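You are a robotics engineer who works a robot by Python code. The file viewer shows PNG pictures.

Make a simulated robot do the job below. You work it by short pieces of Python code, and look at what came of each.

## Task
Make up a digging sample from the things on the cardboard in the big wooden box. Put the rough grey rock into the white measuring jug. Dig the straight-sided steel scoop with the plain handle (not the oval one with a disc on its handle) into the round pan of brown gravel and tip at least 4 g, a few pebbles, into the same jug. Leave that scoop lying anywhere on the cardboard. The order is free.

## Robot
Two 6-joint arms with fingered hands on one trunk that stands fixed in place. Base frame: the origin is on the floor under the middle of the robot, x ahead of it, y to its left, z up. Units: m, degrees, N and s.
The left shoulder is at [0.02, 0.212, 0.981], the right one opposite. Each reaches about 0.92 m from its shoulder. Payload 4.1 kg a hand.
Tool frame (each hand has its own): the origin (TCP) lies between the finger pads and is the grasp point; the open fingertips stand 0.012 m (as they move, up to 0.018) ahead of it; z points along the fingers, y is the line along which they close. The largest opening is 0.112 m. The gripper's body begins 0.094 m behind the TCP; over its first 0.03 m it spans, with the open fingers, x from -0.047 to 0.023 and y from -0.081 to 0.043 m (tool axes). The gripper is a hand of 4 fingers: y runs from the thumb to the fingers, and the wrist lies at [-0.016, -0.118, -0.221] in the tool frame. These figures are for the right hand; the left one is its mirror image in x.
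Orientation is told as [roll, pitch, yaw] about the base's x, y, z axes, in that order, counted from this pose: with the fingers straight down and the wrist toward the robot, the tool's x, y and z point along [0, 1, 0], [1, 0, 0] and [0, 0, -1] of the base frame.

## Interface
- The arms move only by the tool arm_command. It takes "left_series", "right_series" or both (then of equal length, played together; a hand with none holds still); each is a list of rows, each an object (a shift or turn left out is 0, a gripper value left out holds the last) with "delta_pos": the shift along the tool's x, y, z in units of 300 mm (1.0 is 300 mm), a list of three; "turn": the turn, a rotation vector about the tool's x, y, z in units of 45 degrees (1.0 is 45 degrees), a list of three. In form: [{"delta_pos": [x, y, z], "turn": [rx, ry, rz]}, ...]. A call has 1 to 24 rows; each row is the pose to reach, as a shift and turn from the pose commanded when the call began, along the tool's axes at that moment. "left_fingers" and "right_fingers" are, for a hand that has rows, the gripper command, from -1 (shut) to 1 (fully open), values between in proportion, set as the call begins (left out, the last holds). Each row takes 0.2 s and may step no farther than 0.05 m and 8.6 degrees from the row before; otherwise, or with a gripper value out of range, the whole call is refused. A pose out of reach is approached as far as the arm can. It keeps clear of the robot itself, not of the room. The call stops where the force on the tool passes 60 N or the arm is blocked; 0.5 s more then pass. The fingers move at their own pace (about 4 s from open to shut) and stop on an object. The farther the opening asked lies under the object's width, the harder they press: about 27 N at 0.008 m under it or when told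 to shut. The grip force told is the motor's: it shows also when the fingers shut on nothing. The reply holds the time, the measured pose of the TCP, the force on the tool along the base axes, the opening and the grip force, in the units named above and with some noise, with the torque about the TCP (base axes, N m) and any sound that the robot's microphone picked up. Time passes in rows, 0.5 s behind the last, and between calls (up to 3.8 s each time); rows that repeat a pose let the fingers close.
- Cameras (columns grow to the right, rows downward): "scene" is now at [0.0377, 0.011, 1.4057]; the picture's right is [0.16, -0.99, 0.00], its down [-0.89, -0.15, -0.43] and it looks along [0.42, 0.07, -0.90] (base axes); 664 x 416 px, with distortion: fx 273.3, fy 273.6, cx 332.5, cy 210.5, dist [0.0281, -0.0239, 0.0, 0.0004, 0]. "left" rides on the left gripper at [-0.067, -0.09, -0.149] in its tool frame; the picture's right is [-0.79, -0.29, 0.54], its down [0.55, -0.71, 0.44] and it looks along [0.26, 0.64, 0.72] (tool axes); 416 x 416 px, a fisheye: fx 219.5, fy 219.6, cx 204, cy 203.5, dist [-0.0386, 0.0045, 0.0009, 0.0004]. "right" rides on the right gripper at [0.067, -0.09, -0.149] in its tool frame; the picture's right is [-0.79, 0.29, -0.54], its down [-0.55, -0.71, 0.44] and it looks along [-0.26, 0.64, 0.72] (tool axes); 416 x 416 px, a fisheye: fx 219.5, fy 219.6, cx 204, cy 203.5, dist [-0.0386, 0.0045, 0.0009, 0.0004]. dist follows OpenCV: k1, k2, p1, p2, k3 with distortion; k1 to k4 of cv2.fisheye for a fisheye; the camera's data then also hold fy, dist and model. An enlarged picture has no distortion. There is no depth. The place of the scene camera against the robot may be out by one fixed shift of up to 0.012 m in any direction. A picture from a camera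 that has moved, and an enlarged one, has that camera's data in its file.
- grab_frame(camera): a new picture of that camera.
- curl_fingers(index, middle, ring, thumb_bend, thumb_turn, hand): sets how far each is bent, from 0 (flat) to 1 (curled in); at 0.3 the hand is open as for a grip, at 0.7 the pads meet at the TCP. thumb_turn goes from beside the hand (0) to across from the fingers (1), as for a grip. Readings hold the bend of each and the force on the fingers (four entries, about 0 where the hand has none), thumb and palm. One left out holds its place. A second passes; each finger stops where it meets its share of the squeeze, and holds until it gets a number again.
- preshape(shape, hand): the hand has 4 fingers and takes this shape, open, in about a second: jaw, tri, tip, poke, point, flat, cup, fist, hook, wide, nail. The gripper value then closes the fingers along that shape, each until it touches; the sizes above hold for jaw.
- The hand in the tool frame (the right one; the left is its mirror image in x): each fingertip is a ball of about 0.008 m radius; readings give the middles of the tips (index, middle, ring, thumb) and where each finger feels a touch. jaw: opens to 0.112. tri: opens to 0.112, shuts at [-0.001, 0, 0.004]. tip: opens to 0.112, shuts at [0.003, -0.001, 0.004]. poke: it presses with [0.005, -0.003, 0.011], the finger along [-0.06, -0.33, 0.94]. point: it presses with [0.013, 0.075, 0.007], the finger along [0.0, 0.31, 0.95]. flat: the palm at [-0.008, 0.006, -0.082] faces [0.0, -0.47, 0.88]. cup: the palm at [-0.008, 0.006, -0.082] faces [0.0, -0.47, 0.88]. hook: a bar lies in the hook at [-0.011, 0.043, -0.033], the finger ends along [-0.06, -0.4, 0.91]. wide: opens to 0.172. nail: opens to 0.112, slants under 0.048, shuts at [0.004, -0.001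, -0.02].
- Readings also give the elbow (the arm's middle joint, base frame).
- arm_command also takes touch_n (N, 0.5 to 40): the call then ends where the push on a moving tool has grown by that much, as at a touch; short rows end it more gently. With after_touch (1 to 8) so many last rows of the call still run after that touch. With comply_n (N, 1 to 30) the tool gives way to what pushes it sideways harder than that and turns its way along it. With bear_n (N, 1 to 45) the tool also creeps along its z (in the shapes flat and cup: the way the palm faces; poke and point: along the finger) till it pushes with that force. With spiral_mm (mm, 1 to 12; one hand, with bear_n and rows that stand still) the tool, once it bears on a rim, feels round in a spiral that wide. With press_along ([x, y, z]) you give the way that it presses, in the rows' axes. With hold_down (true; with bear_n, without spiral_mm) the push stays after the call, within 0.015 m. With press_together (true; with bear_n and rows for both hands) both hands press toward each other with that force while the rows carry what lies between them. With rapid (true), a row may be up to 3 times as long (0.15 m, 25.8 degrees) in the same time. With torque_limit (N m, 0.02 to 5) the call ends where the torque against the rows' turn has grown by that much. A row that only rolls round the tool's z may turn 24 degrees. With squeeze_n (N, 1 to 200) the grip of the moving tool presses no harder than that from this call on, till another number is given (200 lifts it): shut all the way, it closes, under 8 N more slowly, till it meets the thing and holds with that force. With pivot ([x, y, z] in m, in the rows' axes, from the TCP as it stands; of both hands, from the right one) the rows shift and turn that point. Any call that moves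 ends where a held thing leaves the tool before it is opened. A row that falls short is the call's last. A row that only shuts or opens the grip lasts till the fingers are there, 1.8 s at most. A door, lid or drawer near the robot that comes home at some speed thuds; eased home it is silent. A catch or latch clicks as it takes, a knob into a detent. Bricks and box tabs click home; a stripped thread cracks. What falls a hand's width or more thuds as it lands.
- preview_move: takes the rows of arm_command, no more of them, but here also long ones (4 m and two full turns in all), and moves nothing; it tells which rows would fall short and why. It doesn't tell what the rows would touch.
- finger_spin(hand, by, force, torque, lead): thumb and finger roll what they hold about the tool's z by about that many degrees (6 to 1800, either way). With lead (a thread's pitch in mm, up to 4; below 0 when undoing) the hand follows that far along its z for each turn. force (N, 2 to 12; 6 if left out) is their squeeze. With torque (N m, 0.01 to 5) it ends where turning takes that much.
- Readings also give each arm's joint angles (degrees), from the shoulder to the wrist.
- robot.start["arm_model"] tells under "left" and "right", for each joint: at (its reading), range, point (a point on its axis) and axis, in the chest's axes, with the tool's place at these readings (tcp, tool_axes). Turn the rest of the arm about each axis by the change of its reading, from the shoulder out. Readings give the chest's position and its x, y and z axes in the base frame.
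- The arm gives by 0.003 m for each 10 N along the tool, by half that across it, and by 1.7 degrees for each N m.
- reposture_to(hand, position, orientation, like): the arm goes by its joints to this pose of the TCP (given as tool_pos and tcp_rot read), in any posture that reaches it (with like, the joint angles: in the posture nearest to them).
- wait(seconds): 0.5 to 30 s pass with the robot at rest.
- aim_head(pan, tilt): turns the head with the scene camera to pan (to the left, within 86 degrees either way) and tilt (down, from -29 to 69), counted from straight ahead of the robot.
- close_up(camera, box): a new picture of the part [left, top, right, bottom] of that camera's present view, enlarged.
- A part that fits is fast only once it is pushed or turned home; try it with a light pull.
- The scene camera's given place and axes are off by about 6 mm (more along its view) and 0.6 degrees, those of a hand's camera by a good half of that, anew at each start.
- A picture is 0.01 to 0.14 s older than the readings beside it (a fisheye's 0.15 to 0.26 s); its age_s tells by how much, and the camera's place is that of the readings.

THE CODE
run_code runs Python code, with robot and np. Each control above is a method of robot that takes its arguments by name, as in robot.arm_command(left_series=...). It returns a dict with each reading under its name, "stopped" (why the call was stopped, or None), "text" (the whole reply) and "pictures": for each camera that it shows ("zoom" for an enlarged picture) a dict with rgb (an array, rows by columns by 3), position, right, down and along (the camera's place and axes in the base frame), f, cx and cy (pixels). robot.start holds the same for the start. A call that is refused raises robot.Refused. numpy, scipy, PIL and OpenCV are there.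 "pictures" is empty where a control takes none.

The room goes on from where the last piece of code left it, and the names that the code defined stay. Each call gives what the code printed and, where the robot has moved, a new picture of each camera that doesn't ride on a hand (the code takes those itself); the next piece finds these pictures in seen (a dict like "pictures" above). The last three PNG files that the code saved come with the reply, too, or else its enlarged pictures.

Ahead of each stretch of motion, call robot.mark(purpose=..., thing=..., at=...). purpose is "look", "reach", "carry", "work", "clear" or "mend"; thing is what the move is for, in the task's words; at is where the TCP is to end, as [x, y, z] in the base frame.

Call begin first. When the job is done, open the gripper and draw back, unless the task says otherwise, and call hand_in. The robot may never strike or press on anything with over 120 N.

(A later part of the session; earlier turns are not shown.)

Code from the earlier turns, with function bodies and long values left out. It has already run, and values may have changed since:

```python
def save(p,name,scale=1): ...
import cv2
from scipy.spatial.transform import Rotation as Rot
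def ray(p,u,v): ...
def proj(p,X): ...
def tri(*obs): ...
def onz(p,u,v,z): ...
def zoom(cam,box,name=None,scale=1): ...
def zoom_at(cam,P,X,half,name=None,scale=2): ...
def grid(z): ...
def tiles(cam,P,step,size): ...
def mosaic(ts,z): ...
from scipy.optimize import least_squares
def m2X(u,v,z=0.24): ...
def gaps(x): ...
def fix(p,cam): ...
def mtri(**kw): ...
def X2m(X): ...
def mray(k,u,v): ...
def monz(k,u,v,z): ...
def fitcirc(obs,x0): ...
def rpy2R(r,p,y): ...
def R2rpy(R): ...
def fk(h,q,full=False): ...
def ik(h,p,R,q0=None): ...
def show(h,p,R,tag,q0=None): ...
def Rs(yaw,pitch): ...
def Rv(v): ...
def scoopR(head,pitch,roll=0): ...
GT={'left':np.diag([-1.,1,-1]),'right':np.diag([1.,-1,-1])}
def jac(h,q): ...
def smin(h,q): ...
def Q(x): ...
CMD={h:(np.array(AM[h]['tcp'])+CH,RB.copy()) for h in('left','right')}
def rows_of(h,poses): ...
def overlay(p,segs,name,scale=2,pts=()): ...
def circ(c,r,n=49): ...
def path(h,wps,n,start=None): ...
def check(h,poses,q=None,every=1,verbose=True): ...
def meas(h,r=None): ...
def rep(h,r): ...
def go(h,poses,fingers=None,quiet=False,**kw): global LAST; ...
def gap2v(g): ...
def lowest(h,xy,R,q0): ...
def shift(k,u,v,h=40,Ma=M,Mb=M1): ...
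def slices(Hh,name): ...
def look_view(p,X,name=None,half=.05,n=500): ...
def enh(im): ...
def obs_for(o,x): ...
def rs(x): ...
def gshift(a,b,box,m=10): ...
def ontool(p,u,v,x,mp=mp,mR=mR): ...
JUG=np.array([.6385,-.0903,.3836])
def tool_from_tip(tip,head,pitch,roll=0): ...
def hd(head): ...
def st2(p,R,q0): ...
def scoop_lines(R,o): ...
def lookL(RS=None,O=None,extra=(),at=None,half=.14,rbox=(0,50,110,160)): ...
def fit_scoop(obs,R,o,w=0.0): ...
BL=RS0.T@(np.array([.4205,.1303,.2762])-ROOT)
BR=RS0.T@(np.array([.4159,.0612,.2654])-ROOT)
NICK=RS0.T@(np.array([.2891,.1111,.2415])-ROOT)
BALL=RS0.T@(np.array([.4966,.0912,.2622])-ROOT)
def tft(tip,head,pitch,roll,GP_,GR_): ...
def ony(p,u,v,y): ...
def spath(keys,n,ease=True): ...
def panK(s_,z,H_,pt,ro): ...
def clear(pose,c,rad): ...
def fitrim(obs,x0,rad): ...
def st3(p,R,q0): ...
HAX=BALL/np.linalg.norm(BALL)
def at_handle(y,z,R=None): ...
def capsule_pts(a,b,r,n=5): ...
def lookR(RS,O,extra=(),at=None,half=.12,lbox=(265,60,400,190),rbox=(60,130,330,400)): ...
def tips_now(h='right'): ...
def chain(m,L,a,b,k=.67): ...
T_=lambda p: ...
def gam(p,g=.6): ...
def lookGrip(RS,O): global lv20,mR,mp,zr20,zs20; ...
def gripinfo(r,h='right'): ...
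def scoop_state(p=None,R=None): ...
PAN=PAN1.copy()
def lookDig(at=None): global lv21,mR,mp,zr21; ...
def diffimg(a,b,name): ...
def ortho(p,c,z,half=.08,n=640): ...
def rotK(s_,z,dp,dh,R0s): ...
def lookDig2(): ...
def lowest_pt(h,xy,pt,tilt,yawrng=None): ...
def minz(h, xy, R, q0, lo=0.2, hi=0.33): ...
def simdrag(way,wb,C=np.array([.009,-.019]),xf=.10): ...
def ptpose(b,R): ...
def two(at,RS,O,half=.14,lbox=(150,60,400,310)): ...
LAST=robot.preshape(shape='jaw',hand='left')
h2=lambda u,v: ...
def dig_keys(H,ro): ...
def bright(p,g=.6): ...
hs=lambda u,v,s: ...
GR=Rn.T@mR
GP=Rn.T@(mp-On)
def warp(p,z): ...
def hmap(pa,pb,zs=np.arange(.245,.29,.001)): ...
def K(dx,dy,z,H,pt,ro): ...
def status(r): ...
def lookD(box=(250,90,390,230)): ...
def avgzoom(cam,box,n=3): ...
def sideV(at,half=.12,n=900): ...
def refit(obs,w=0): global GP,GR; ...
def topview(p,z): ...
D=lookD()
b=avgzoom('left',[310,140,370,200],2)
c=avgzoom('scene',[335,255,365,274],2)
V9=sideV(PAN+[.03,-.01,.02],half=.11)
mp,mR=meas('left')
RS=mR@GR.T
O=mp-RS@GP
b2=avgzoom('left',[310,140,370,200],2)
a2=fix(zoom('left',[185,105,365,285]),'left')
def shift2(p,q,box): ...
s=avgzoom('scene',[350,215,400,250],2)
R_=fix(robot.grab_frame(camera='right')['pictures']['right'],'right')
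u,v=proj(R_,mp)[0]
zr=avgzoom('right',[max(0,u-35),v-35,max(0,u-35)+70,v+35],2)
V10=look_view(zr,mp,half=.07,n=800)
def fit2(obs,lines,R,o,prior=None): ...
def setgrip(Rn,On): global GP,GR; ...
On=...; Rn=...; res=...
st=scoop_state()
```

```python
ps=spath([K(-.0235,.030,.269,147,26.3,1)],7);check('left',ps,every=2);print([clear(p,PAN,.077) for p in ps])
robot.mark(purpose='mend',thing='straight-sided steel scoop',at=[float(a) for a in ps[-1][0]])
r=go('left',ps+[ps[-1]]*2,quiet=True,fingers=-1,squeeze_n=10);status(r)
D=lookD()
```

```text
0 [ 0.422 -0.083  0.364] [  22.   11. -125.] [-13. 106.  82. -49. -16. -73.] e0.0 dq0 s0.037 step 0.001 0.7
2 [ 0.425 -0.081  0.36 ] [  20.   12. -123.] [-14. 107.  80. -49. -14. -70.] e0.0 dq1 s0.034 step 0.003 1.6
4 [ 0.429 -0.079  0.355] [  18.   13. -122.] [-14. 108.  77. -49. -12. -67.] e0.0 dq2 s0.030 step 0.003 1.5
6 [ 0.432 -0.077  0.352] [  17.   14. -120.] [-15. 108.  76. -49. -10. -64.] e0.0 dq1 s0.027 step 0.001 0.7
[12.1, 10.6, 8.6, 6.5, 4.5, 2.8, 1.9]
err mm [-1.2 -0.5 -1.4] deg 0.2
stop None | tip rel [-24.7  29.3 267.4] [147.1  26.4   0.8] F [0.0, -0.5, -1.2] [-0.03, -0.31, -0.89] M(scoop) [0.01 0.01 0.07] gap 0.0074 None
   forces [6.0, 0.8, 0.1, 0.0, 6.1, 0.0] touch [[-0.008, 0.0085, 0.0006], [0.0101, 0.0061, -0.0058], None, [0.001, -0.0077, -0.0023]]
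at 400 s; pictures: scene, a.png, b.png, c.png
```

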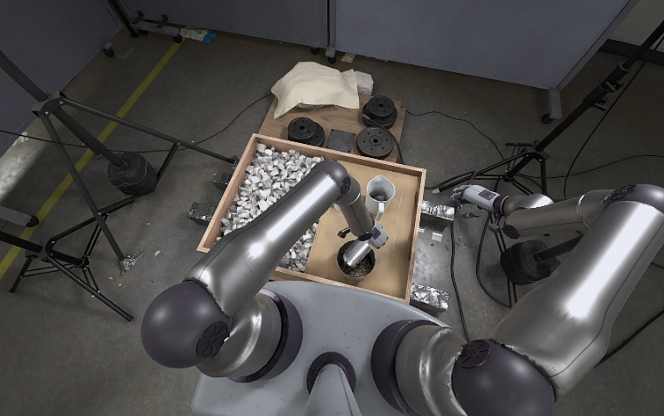

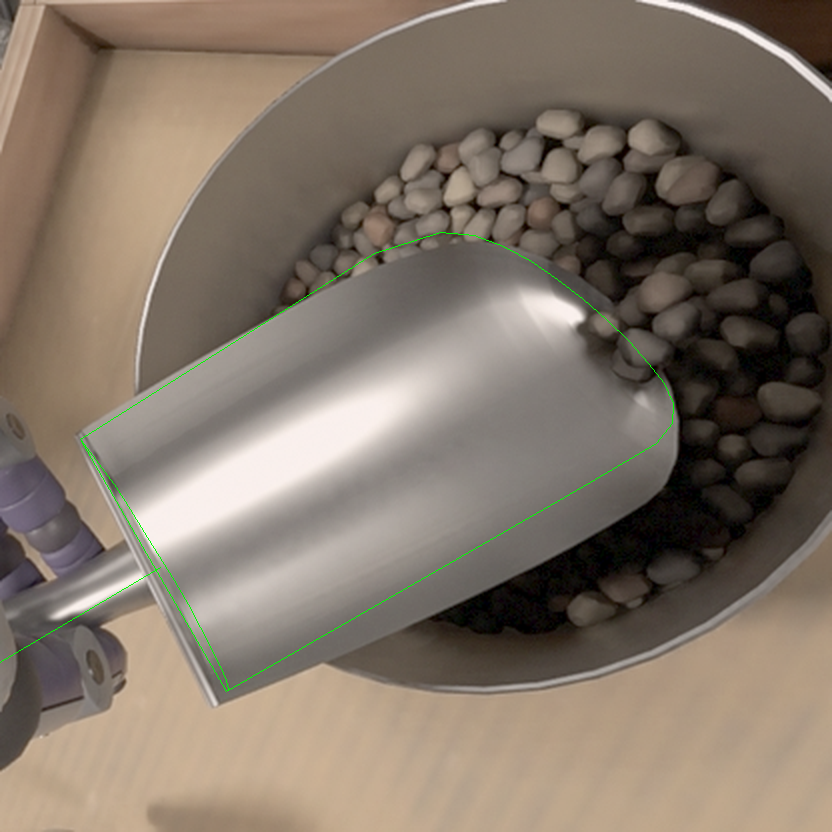

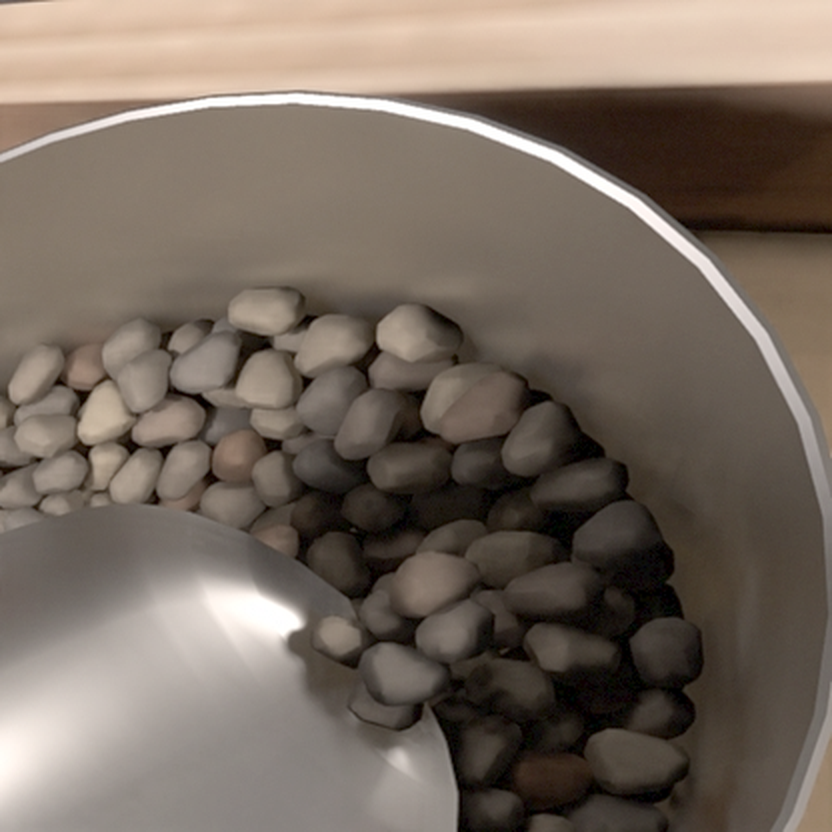

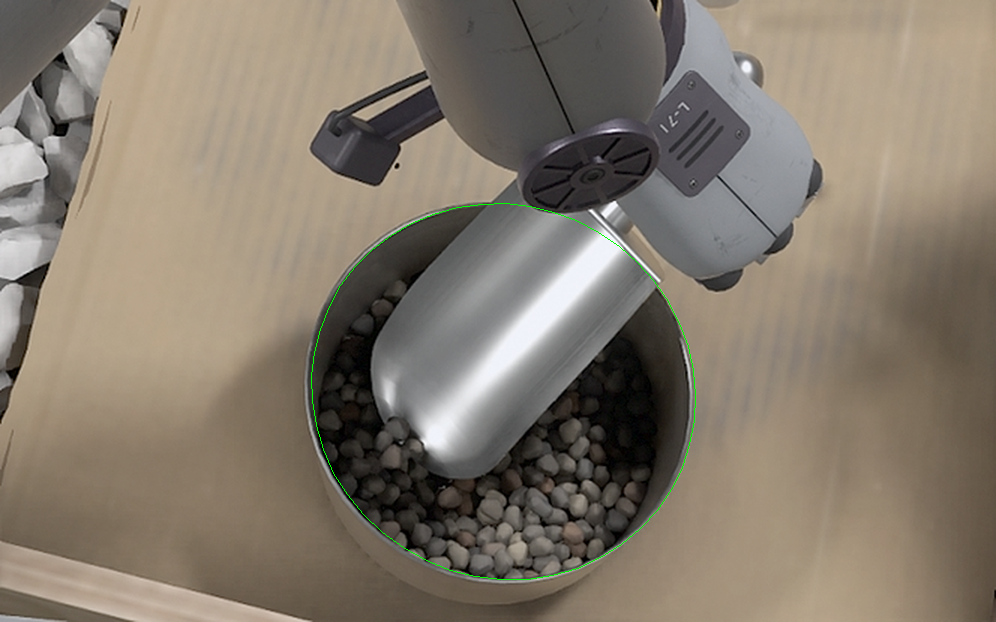

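```python
p0,R0=CMD['left']
r=go('left',[(p0-[0,0,.002],R0)]*3,fingers=gap2v(.026));status(r)
def lookRest():
    a=avgzoom('left',[185,105,365,285],2);overlay(gam(a,.6),[],'a.png',2.5)
    s=avgzoom('scene',[326,216,396,276],2);overlay(gam(s,.7),[circ(PAN,.077)],'b.png',2)
    V=sideV(PAN+[.05,-.015,.015],half=.11,n=1000);overlay(gam(V,.6),[],'c.png',1)
    return a,s,V
a3,s3,V3=lookRest()
```

```text
stopped None t 405.0
  left_tool_pos [0.4305, -0.078, 0.3465]
  left_tcp_rot [17.3, 13.9, -120.5]
  left_force [-0.5, 0.5, -0.4]
  left_mean force [0.19, 0.01, -0.03]
  left_wrist_torque [-0.02, 0.0, 0.02]
  left_finger_gap 0.0251
  left_gripper_force 0.1
  left_shape jaw
  left_bend [0.61, 0.62, 0.62, 0.6, 1.0]
  left_finger forces [0.0, 0.0, 0.1, 0.0, 0.1, 0.0]
  left_fingertips [[-0.0087, 0.0199, 0.0039], [0.0111, 0.0188, 0.0042], [0.0306, 0.0205, -0.0004], [0.0008, -0.0208, 0.0032]]
  left_joint angles [-14.7, 109.2, 0.0, 75.1, -49.2, -9.8, -64.4]
  left joints allow a turn about the tool's z of [0.0, -70.0]
err mm [-1.  -0.5 -3.5] deg 0.1
stop None | tip rel [-24.4  29.8 263.5] [146.9  26.3   0.9] F [-0.5, 0.5, -0.4] [0.19, 0.01, -0.03] M(scoop) [0.01 0.01 0.03] gap 0.0251 None
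   forces [0.0, 0.0, 0.1, 0.0, 0.1, 0.0] touch None
at 406 s; pictures: scene, a.png, b.png, c.png
```

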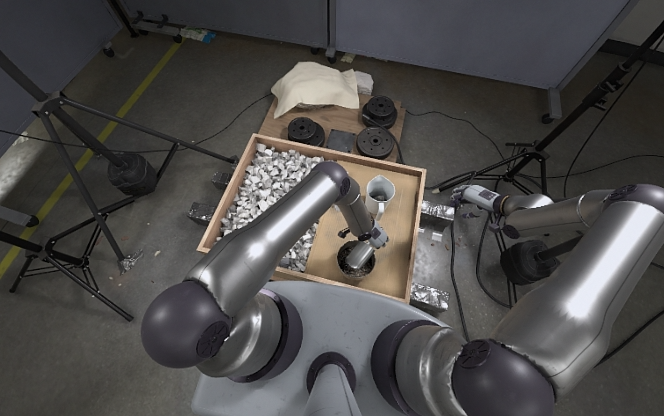

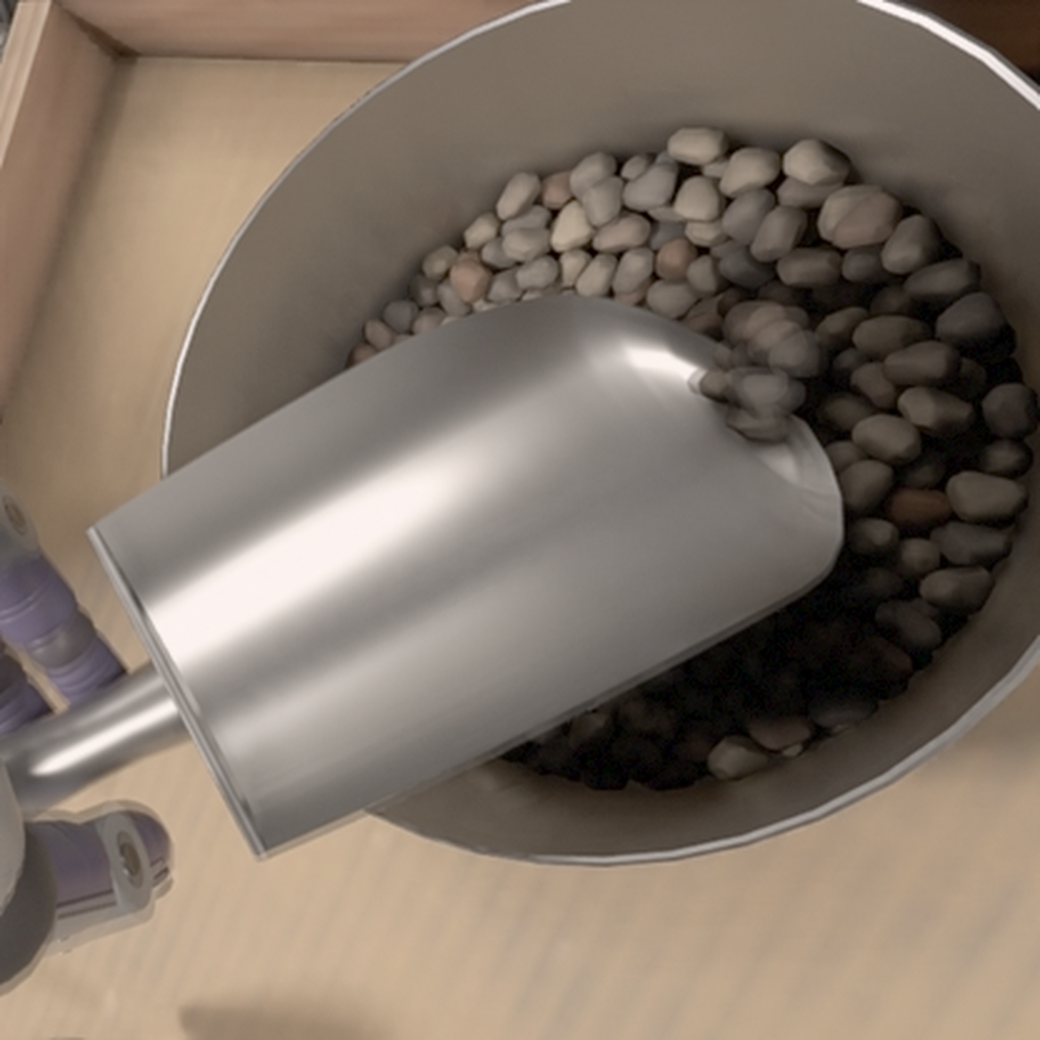

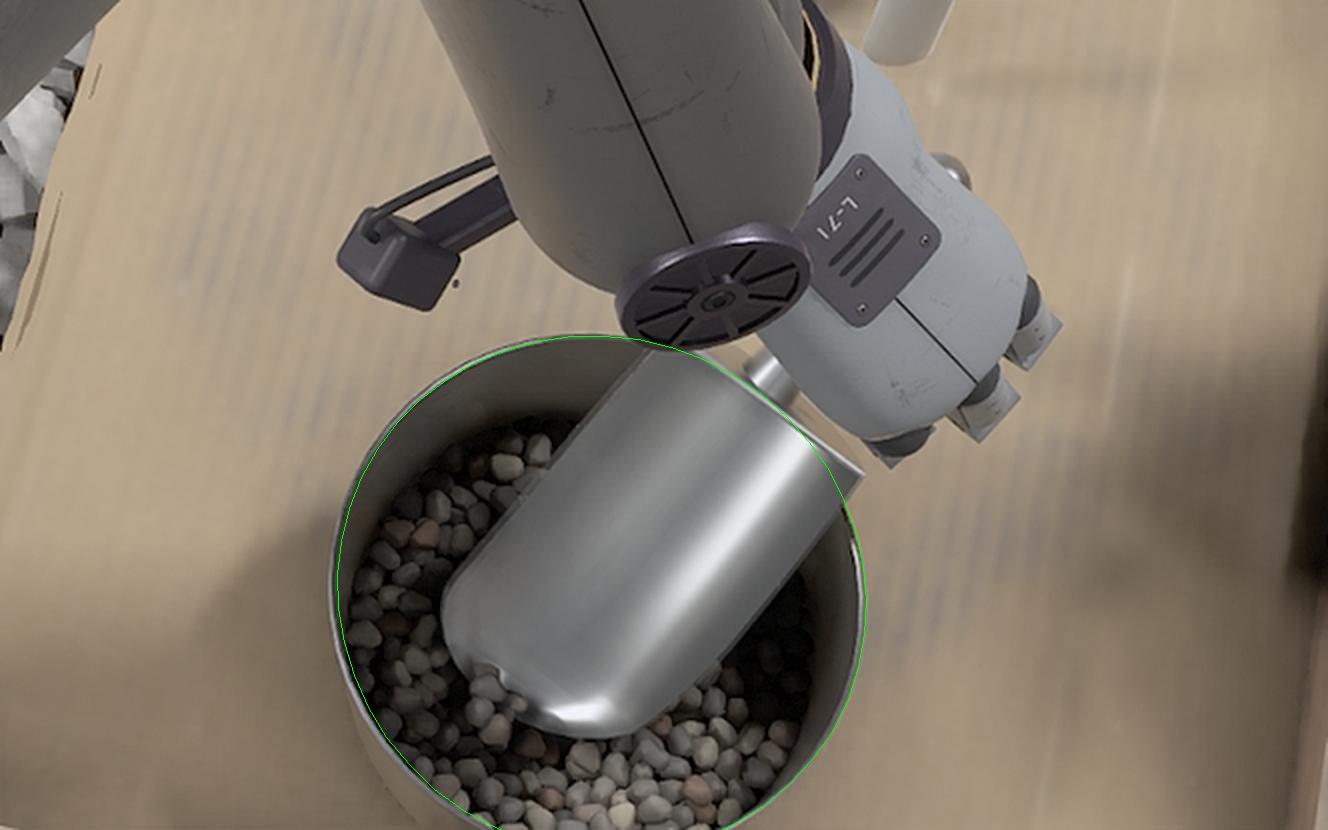

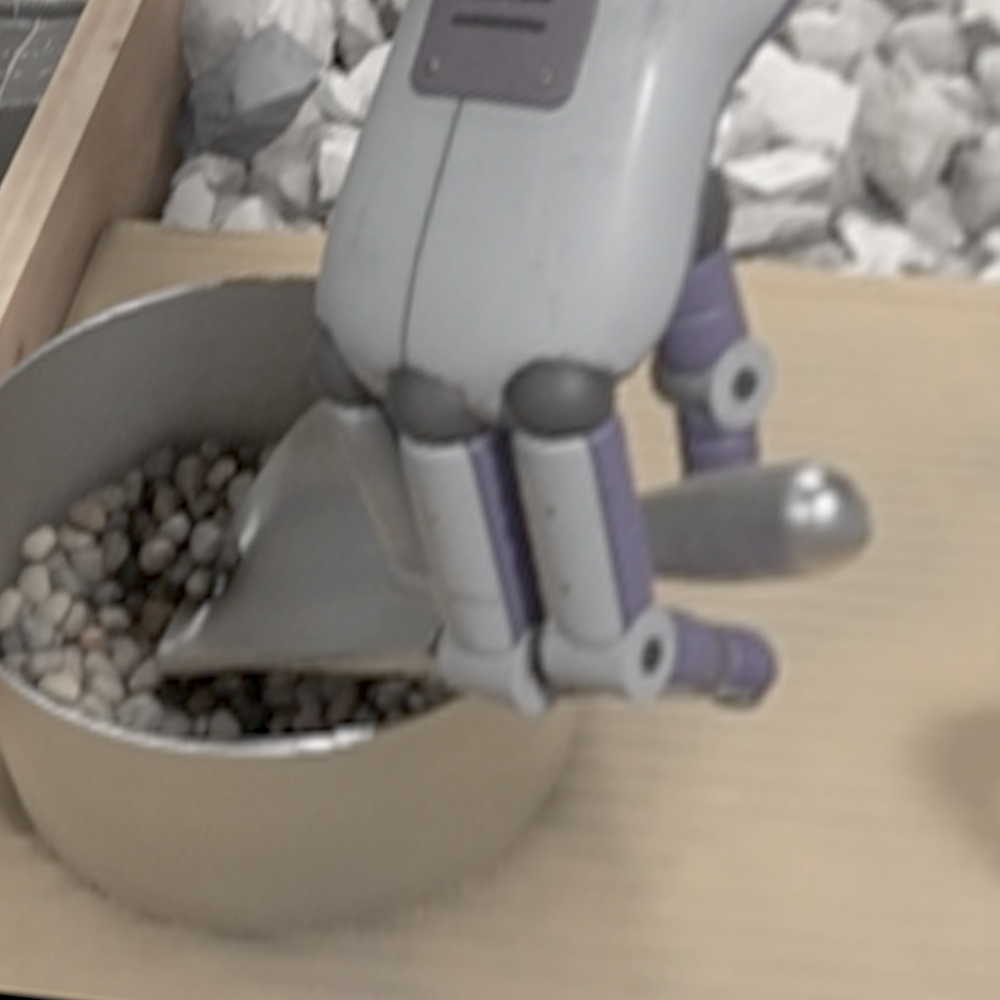

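```python
a3,s3,V3=lookRest()
a3b=fix(zoom('left',[185,105,365,285]),'left');print(shift2(a3,a3b,(240,120,335,185)))
```

```text
(0, 0, 1.0)
at 412 s; pictures: a.png, b.png, c.png
```

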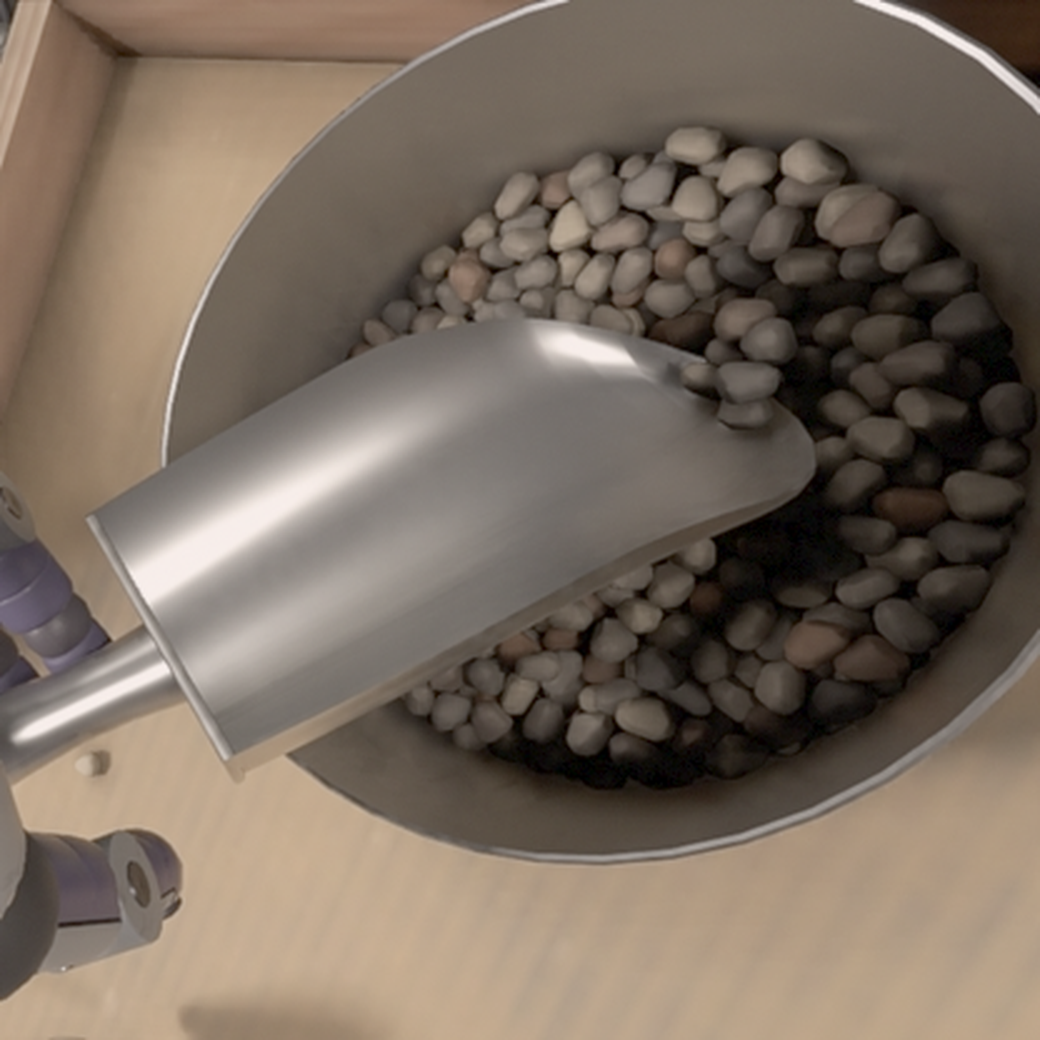

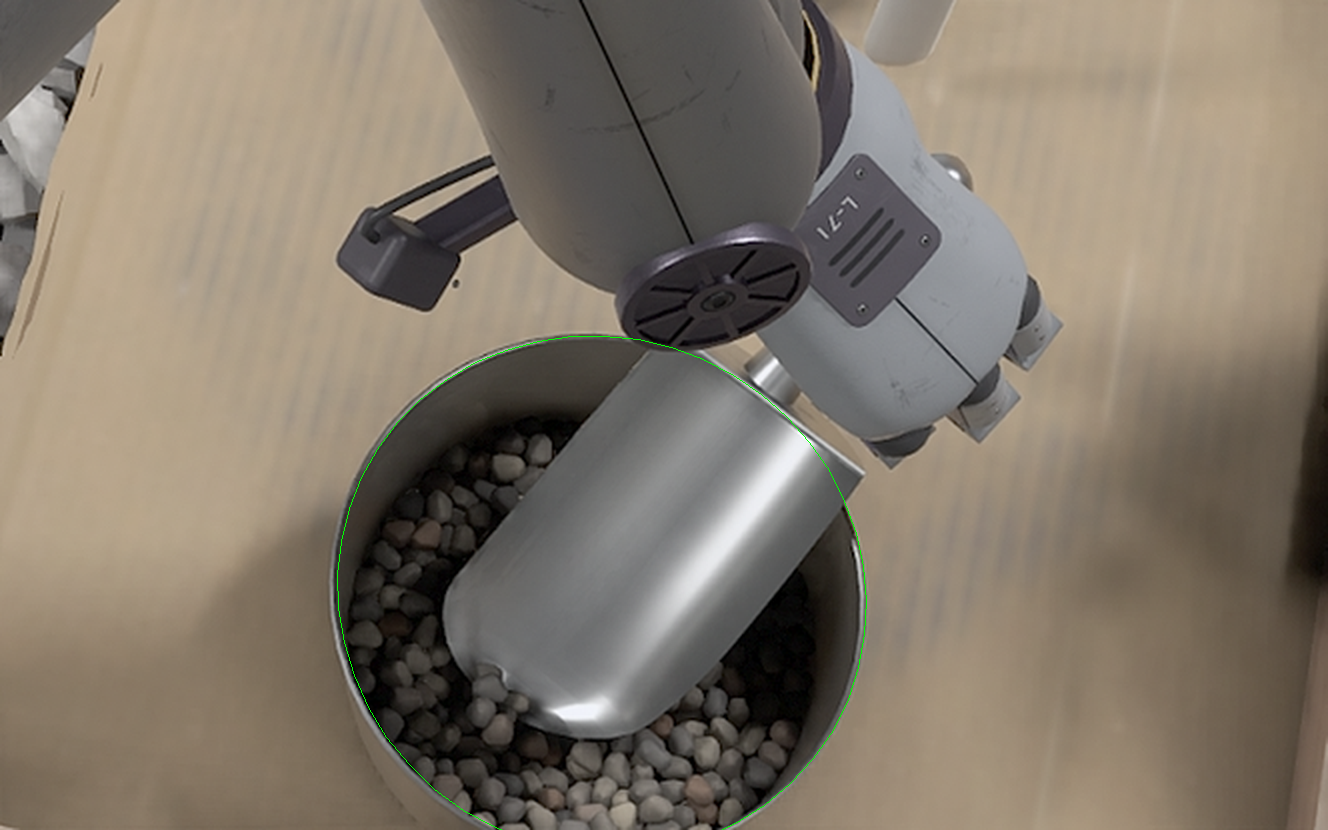

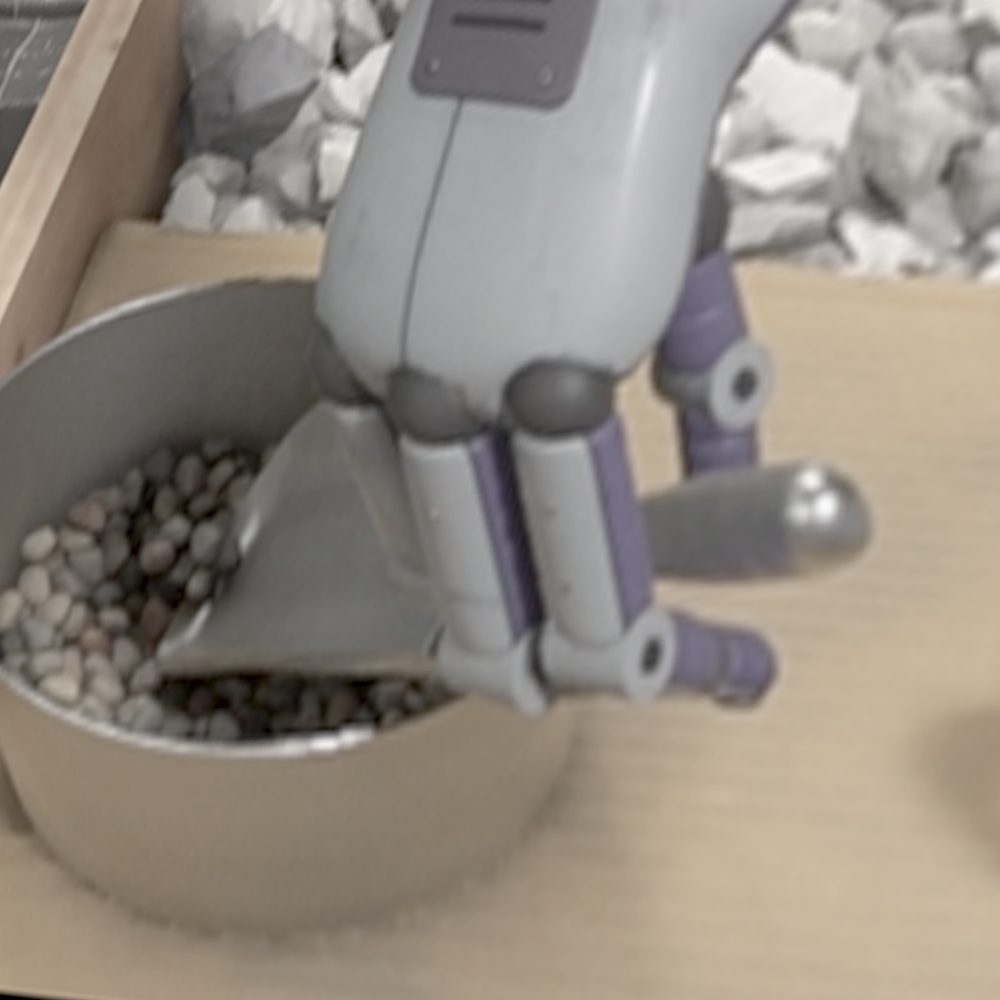

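```python
mp,mR=meas('left');RS=scoopR(147,26,-20);O=mp-RS@GP
Rn,On,res=fit2([(a3,BR,hs(92,518,2.5)),(a3,BL,hs(227,760,2.5)),(a3,NICK,hs(724,372,2.5)),(s3,BR,h2(863,473)),(s3,NICK,h2(510,703)),(V3,BALL,(815,520))],
   [(V3,BR,(1,0,0),(420,652)),(s3,BL,(1,0,0),h2(635,362)),(s3,BL,(0,1,0),h2(715,359)),(a3,(0,0,0),HAX,hs(140,672,2.5)),(a3,(0,0,0),HAX,hs(30,722,2.5))],RS,O);print(res);setgrip(Rn,On)
print('handle in tool',[np.round((On+Rn@(HAX*s)-mp)@mR*1000,1) for s in(.017,.0245,.035,.053)])
print(tips_now('left'),CMD['left'][0]-mp)
overlay(gam(V3,.6),scoop_lines(Rn,On),'c.png',1);overlay(gam(a3,.6),scoop_lines(Rn,On),'a.png',2);overlay(gam(s3,.6),scoop_lines(Rn,On),'b.png',1.5)
```

```text
[3.7 1.1 2.4 0.7 2.2 3.3 1.2 1.8 3.  0.  1.4]
GP [-0.0267 -0.0069 -0.0095] rel [ -6.9 -13.3   3.8] tip rel [-26.6  21.6 259.2] [148.   31.5 -16.4]
handle in tool [array([-11.1,   8.5,  -8. ]), array([ -4. ,   7.7, -10.4]), array([  5.9,   6.6, -13.7]), array([ 22.8,   4.7, -19.4])]
[[-0.0099  0.0217  0.0054]
 [ 0.0085  0.0217  0.0068]
 [ 0.0276  0.0222  0.0019]
 [-0.0021 -0.0204  0.0057]] [0.001  0.0005 0.0035]
at 416 s; pictures: scene, c.png, a.png, b.png
```

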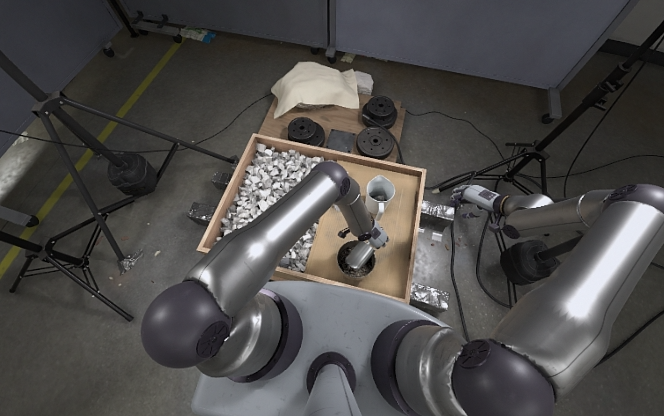

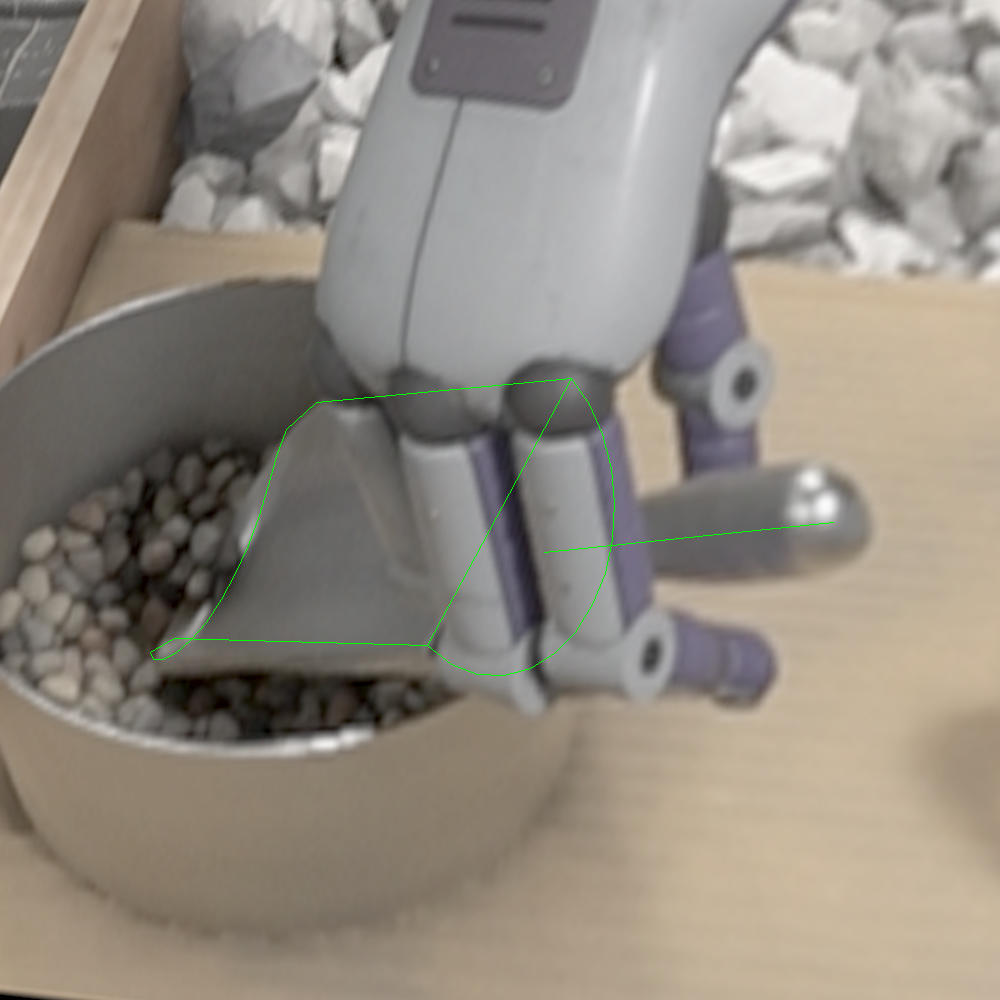

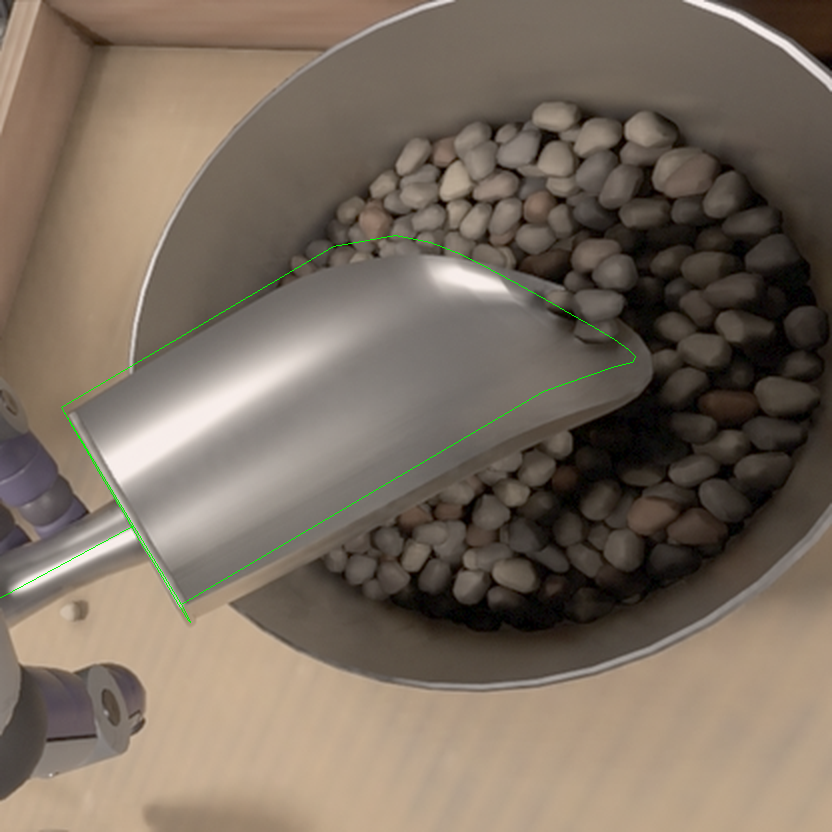

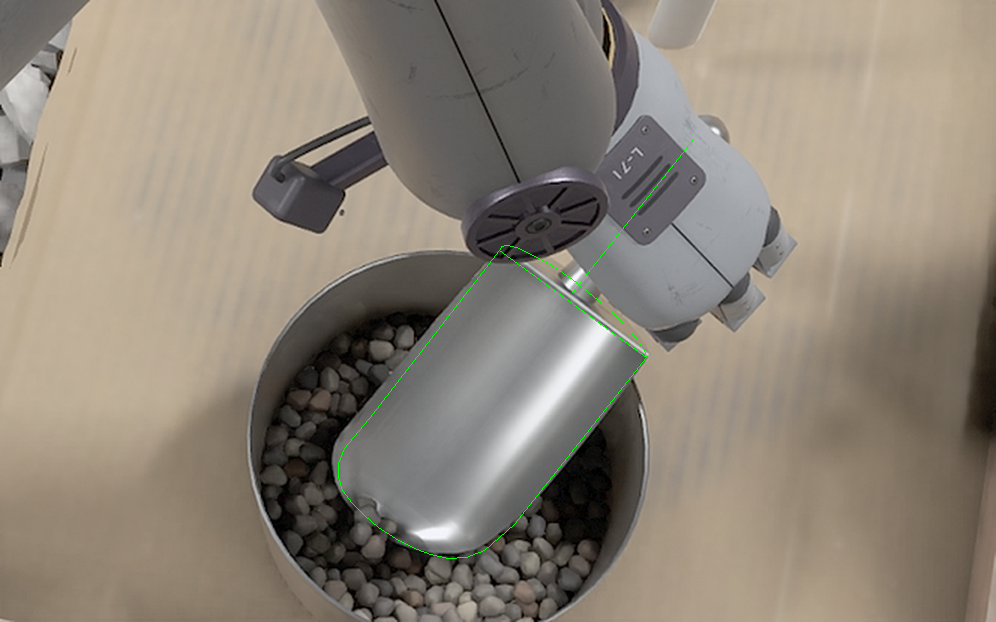

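```python
def grasp_pose(Rn,On,brel,s_=.0245,hz=.0035,hy=-.001,yaw=3.5):
    x=Rn@HAX;z=-(Rn@Rv([brel,0,0]))[:,2];z=z-x*(z@x);z/=np.linalg.norm(z);y=np.cross(z,x)
    R=np.stack([x,y,z],1)@Rv([0,0,yaw]);return On+Rn@(HAX*s_)-R@np.array([0,hy,hz]),R
RREST,OREST=Rn,On
pg,Rg=grasp_pose(Rn,On,12);print(pg,R2rpy(Rg),[np.round((On+Rn@(HAX*s)-pg)@Rg*1000,1) for s in(.017,.053)])
GR2=Rn.T@Rg;GP2=Rn.T@(pg-On);print(np.round(Rot.from_matrix(GR2@GT['left'].T).as_euler('ZYX',degrees=True),1))
q0=np.array([0,90,0,90,-20,-40,-70.])
for pt in(10,30,50,70,85,95):
    print(pt,' |'.join('%d'%H+st2(*tft([*(JUG-hd(H)*.015)[:2],.395],H,pt,0,GP2,GR2),q0) for H in((270,255,240,225) if pt<40 else(230,210,195,180))))
ps=path('left',[(pg,Rg)],8);check('left',ps,every=2)
r=go('left',ps,fingers=gap2v(.03))
```

```text
[ 0.4172 -0.0827  0.3558] [  35.9944    6.1226 -123.0027] [array([-7.5, -0.5,  3.5]), array([28.4, -2.7,  3.5])]
[-3.   5.5 11.7]
10 270    103 52 49 -37 -66 0.05 |255    105 43 38 -22 -71 0.03 |240                        x3 |225                       x26
30 270    105 42 70 -50 -96 0.05 |255    104 44 55 -39 -95 0.05 |240    104 41 40 -26 -93 0.03 |225    108 31 16 -11 -82 0.01
50 230   105 47 31 -42 -100 0.06 |210    104 51 -2 -35 -84 0.07 |195   105 48 -34 -31 -65 0.05 |180                        x3
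70 230   114 42 36 -58 -115 0.06 |210    107 60 5 -60 -101 0.09 |195   105 65 -18 -58 -95 0.11 |180   104 63 -44 -54 -85 0.08
85 230                       x18 |210    115 55 6 -73 -112 0.08 |195  111 66 -17 -75 -108 0.10 |180  108 68 -42 -70 -103 0.09
95 230                       x40 |210                       x15 |195  117 62 -19 -83 -116 0.09 |180  113 66 -44 -79 -113 0.08
0 [ 0.431 -0.078  0.35 ] [  18.   13. -121.] [-14. 109.  76. -48. -11. -66.] e0.0 dq2 s0.029 step 0.001 0.9
2 [ 0.427 -0.079  0.352] [  23.   11. -121.] [-13. 108.  79. -44. -18. -75.] e0.0 dq5 s0.042 step 0.003 3.3
4 [ 0.422 -0.081  0.354] [  30.    8. -122.] [-10. 109.  83. -44. -26. -83.] e0.0 dq4 s0.056 step 0.003 3.8
6 [ 0.418 -0.082  0.356] [  35.    6. -123.] [ -7. 109.  85. -47. -32. -87.] e0.0 dq2 s0.063 step 0.002 2.3
7 [ 0.417 -0.083  0.356] [  36.    6. -123.] [ -6. 109.  85. -48. -33. -88.] e0.0 dq1 s0.063 step 0.001 0.9
stopped None t 421.7
  left_tool_pos [0.4159, -0.082, 0.3532]
  left_tcp_rot [35.3, 6.2, -122.9]
  left_force [-0.3, -0.3, -0.1]
  left_wrist_torque [-0.01, -0.02, -0.02]
  left_finger_gap 0.0284
  left_gripper_force 0.1
  left_shape jaw
  left_bend [0.6, 0.59, 0.59, 0.6, 1.0]
  left_finger forces [0.0, 0.1, 0.0, 0.0, 0.0, 0.1]
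  left_fingertips [[-0.0087, 0.0217, 0.0037], [0.0102, 0.0226, 0.0048], [0.0298, 0.0231, 0.0001], [0.0001, -0.0237, 0.0037]]
  left_joint angles [-6.1, 109.5, 0.0, 84.7, -47.5, -32.4, -87.4]
  left joints allow a turn about the tool's z of [50.0, -40.0]
err mm [-1.3  0.7 -2.6] deg 0.7
at 422 s; pictures: scene
```

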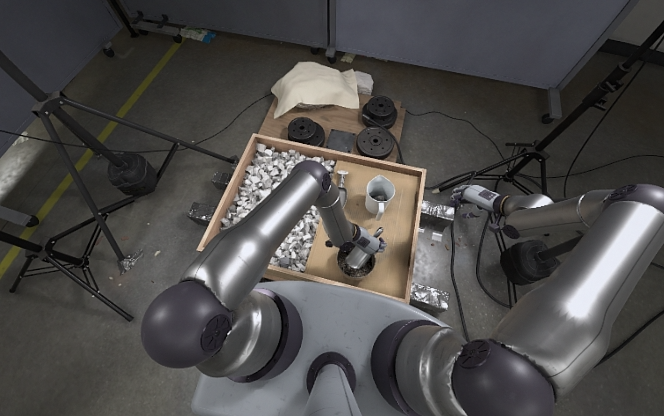

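```python
a3,s3,V3=lookRest()
```

```text
at 425 s; pictures: a.png, b.png, c.png
```

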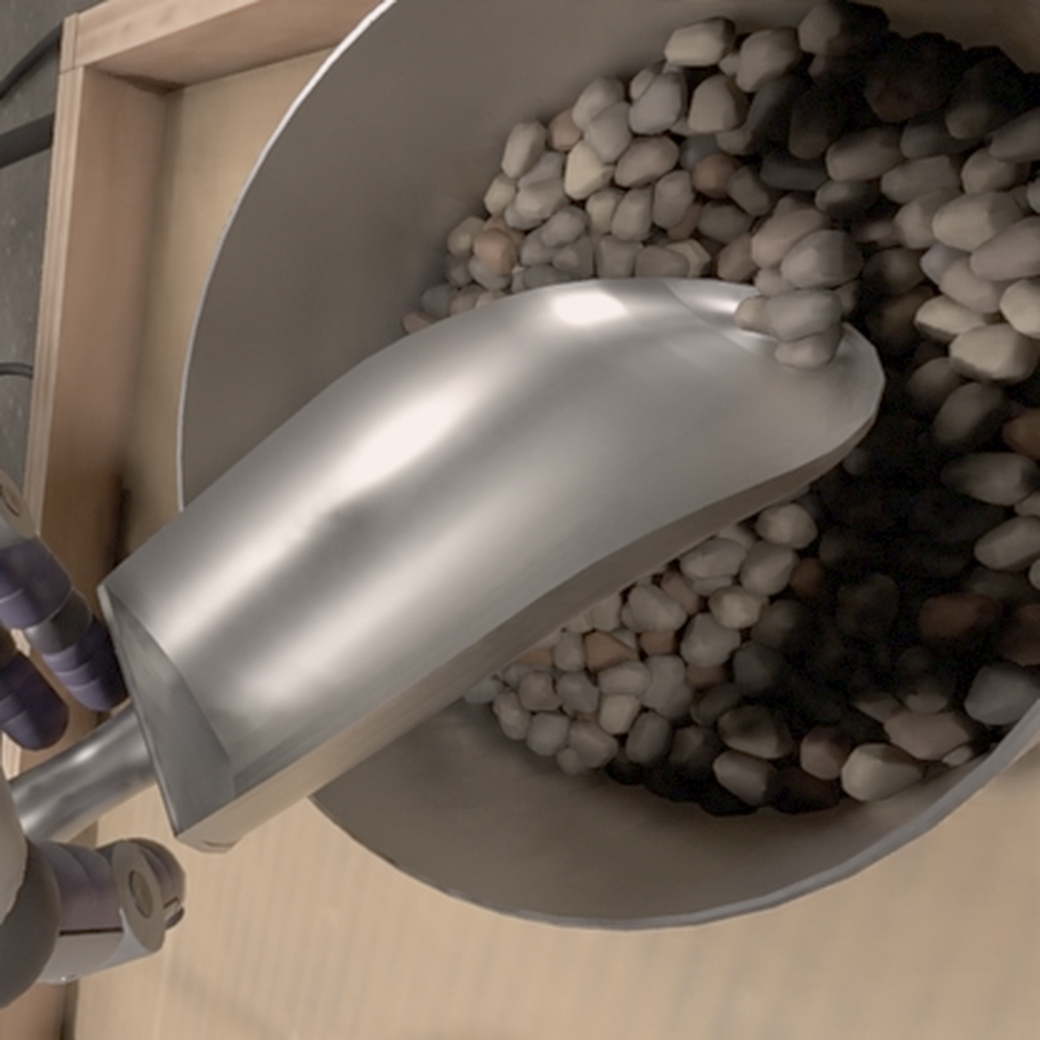

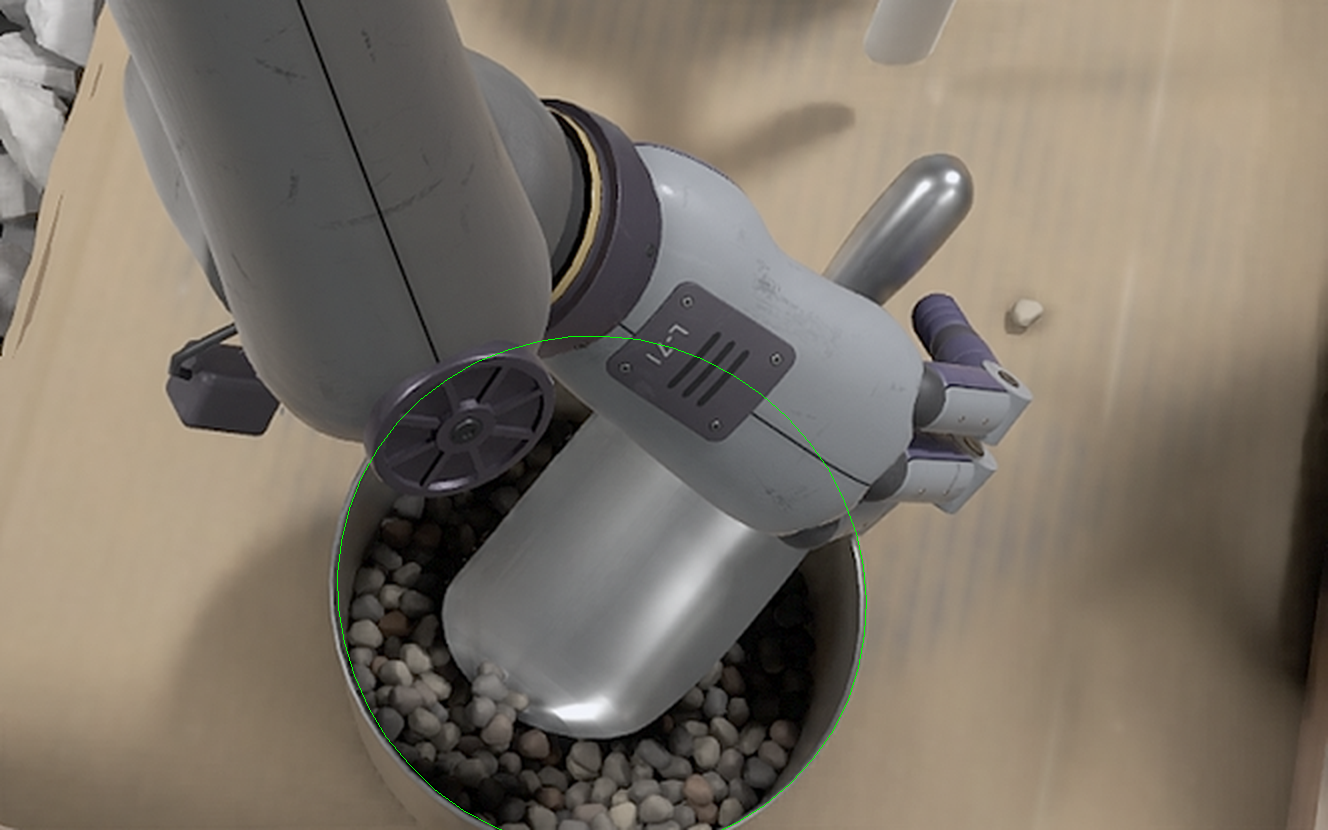

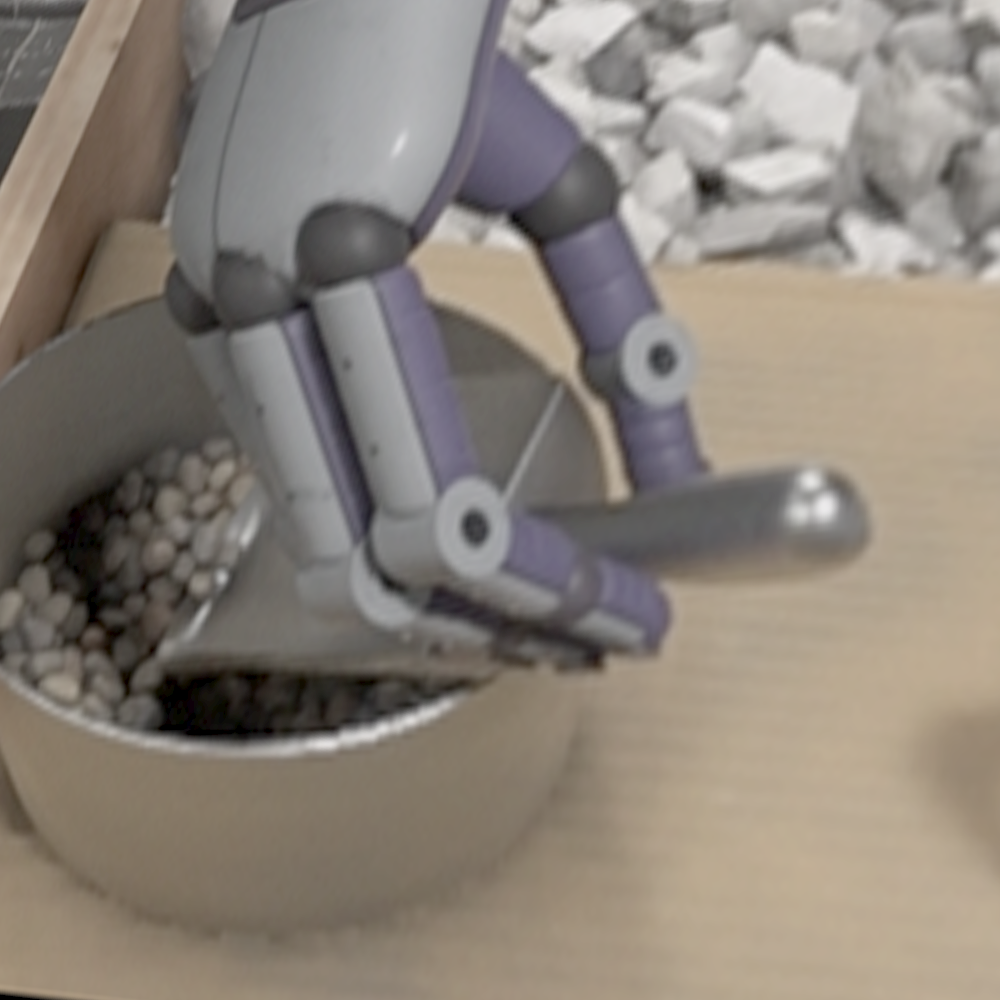

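```python
mp,mR=meas('left')
Rn,On,res=fit2([(a3,BR,hs(103,588,2.5)),(a3,BL,hs(180,832,2.5)),(a3,NICK,hs(788,315,2.5)),(s3,BR,h2(863,473)),(s3,NICK,h2(510,703)),(s3,BALL,h2(937,191)),(V3,BALL,(815,520)),(V3,BL,(567,378))],
   [(V3,BR,(1,0,0),(420,652)),(s3,BL,(1,0,0),h2(635,362)),(s3,BL,(0,1,0),h2(715,359)),(a3,(0,0,0),HAX,hs(120,760,2.5)),(a3,(0,0,0),HAX,hs(45,808,2.5))],RREST,OREST);print(res);setgrip(Rn,On)
print('handle in tool',[np.round((On+Rn@(HAX*s)-mp)@mR*1000,1) for s in(.017,.0245,.035,.053)])
print('cam implies TCP',(robot.grab_frame(camera='left')['pictures']['left']['position']-mR@np.array([-.067,-.09,-.149]))-mp)
overlay(gam(a3,.6),scoop_lines(Rn,On),'a.png',2,pts=[mp+mR@np.array(t) for t in LAST['left_fingertips']])
```

```text
[3.4 1.  1.6 0.9 1.6 2.2 2.8 0.8 0.1 2.4 2.7 0.3 0.2]
GP [-0.021  -0.      0.0042] rel [-2.9  3.8 12.3] tip rel [-24.6  21.1 257.4] [147.5  32.4 -17.3]
handle in tool [array([-4.2, -0.4,  2.5]), array([ 3.3, -0.8,  2.3]), array([13.7, -1.4,  2. ]), array([31.7, -2.4,  1.5])]
cam implies TCP [-0.0006  0.0012  0.0007]
at 429 s; pictures: a.png
```

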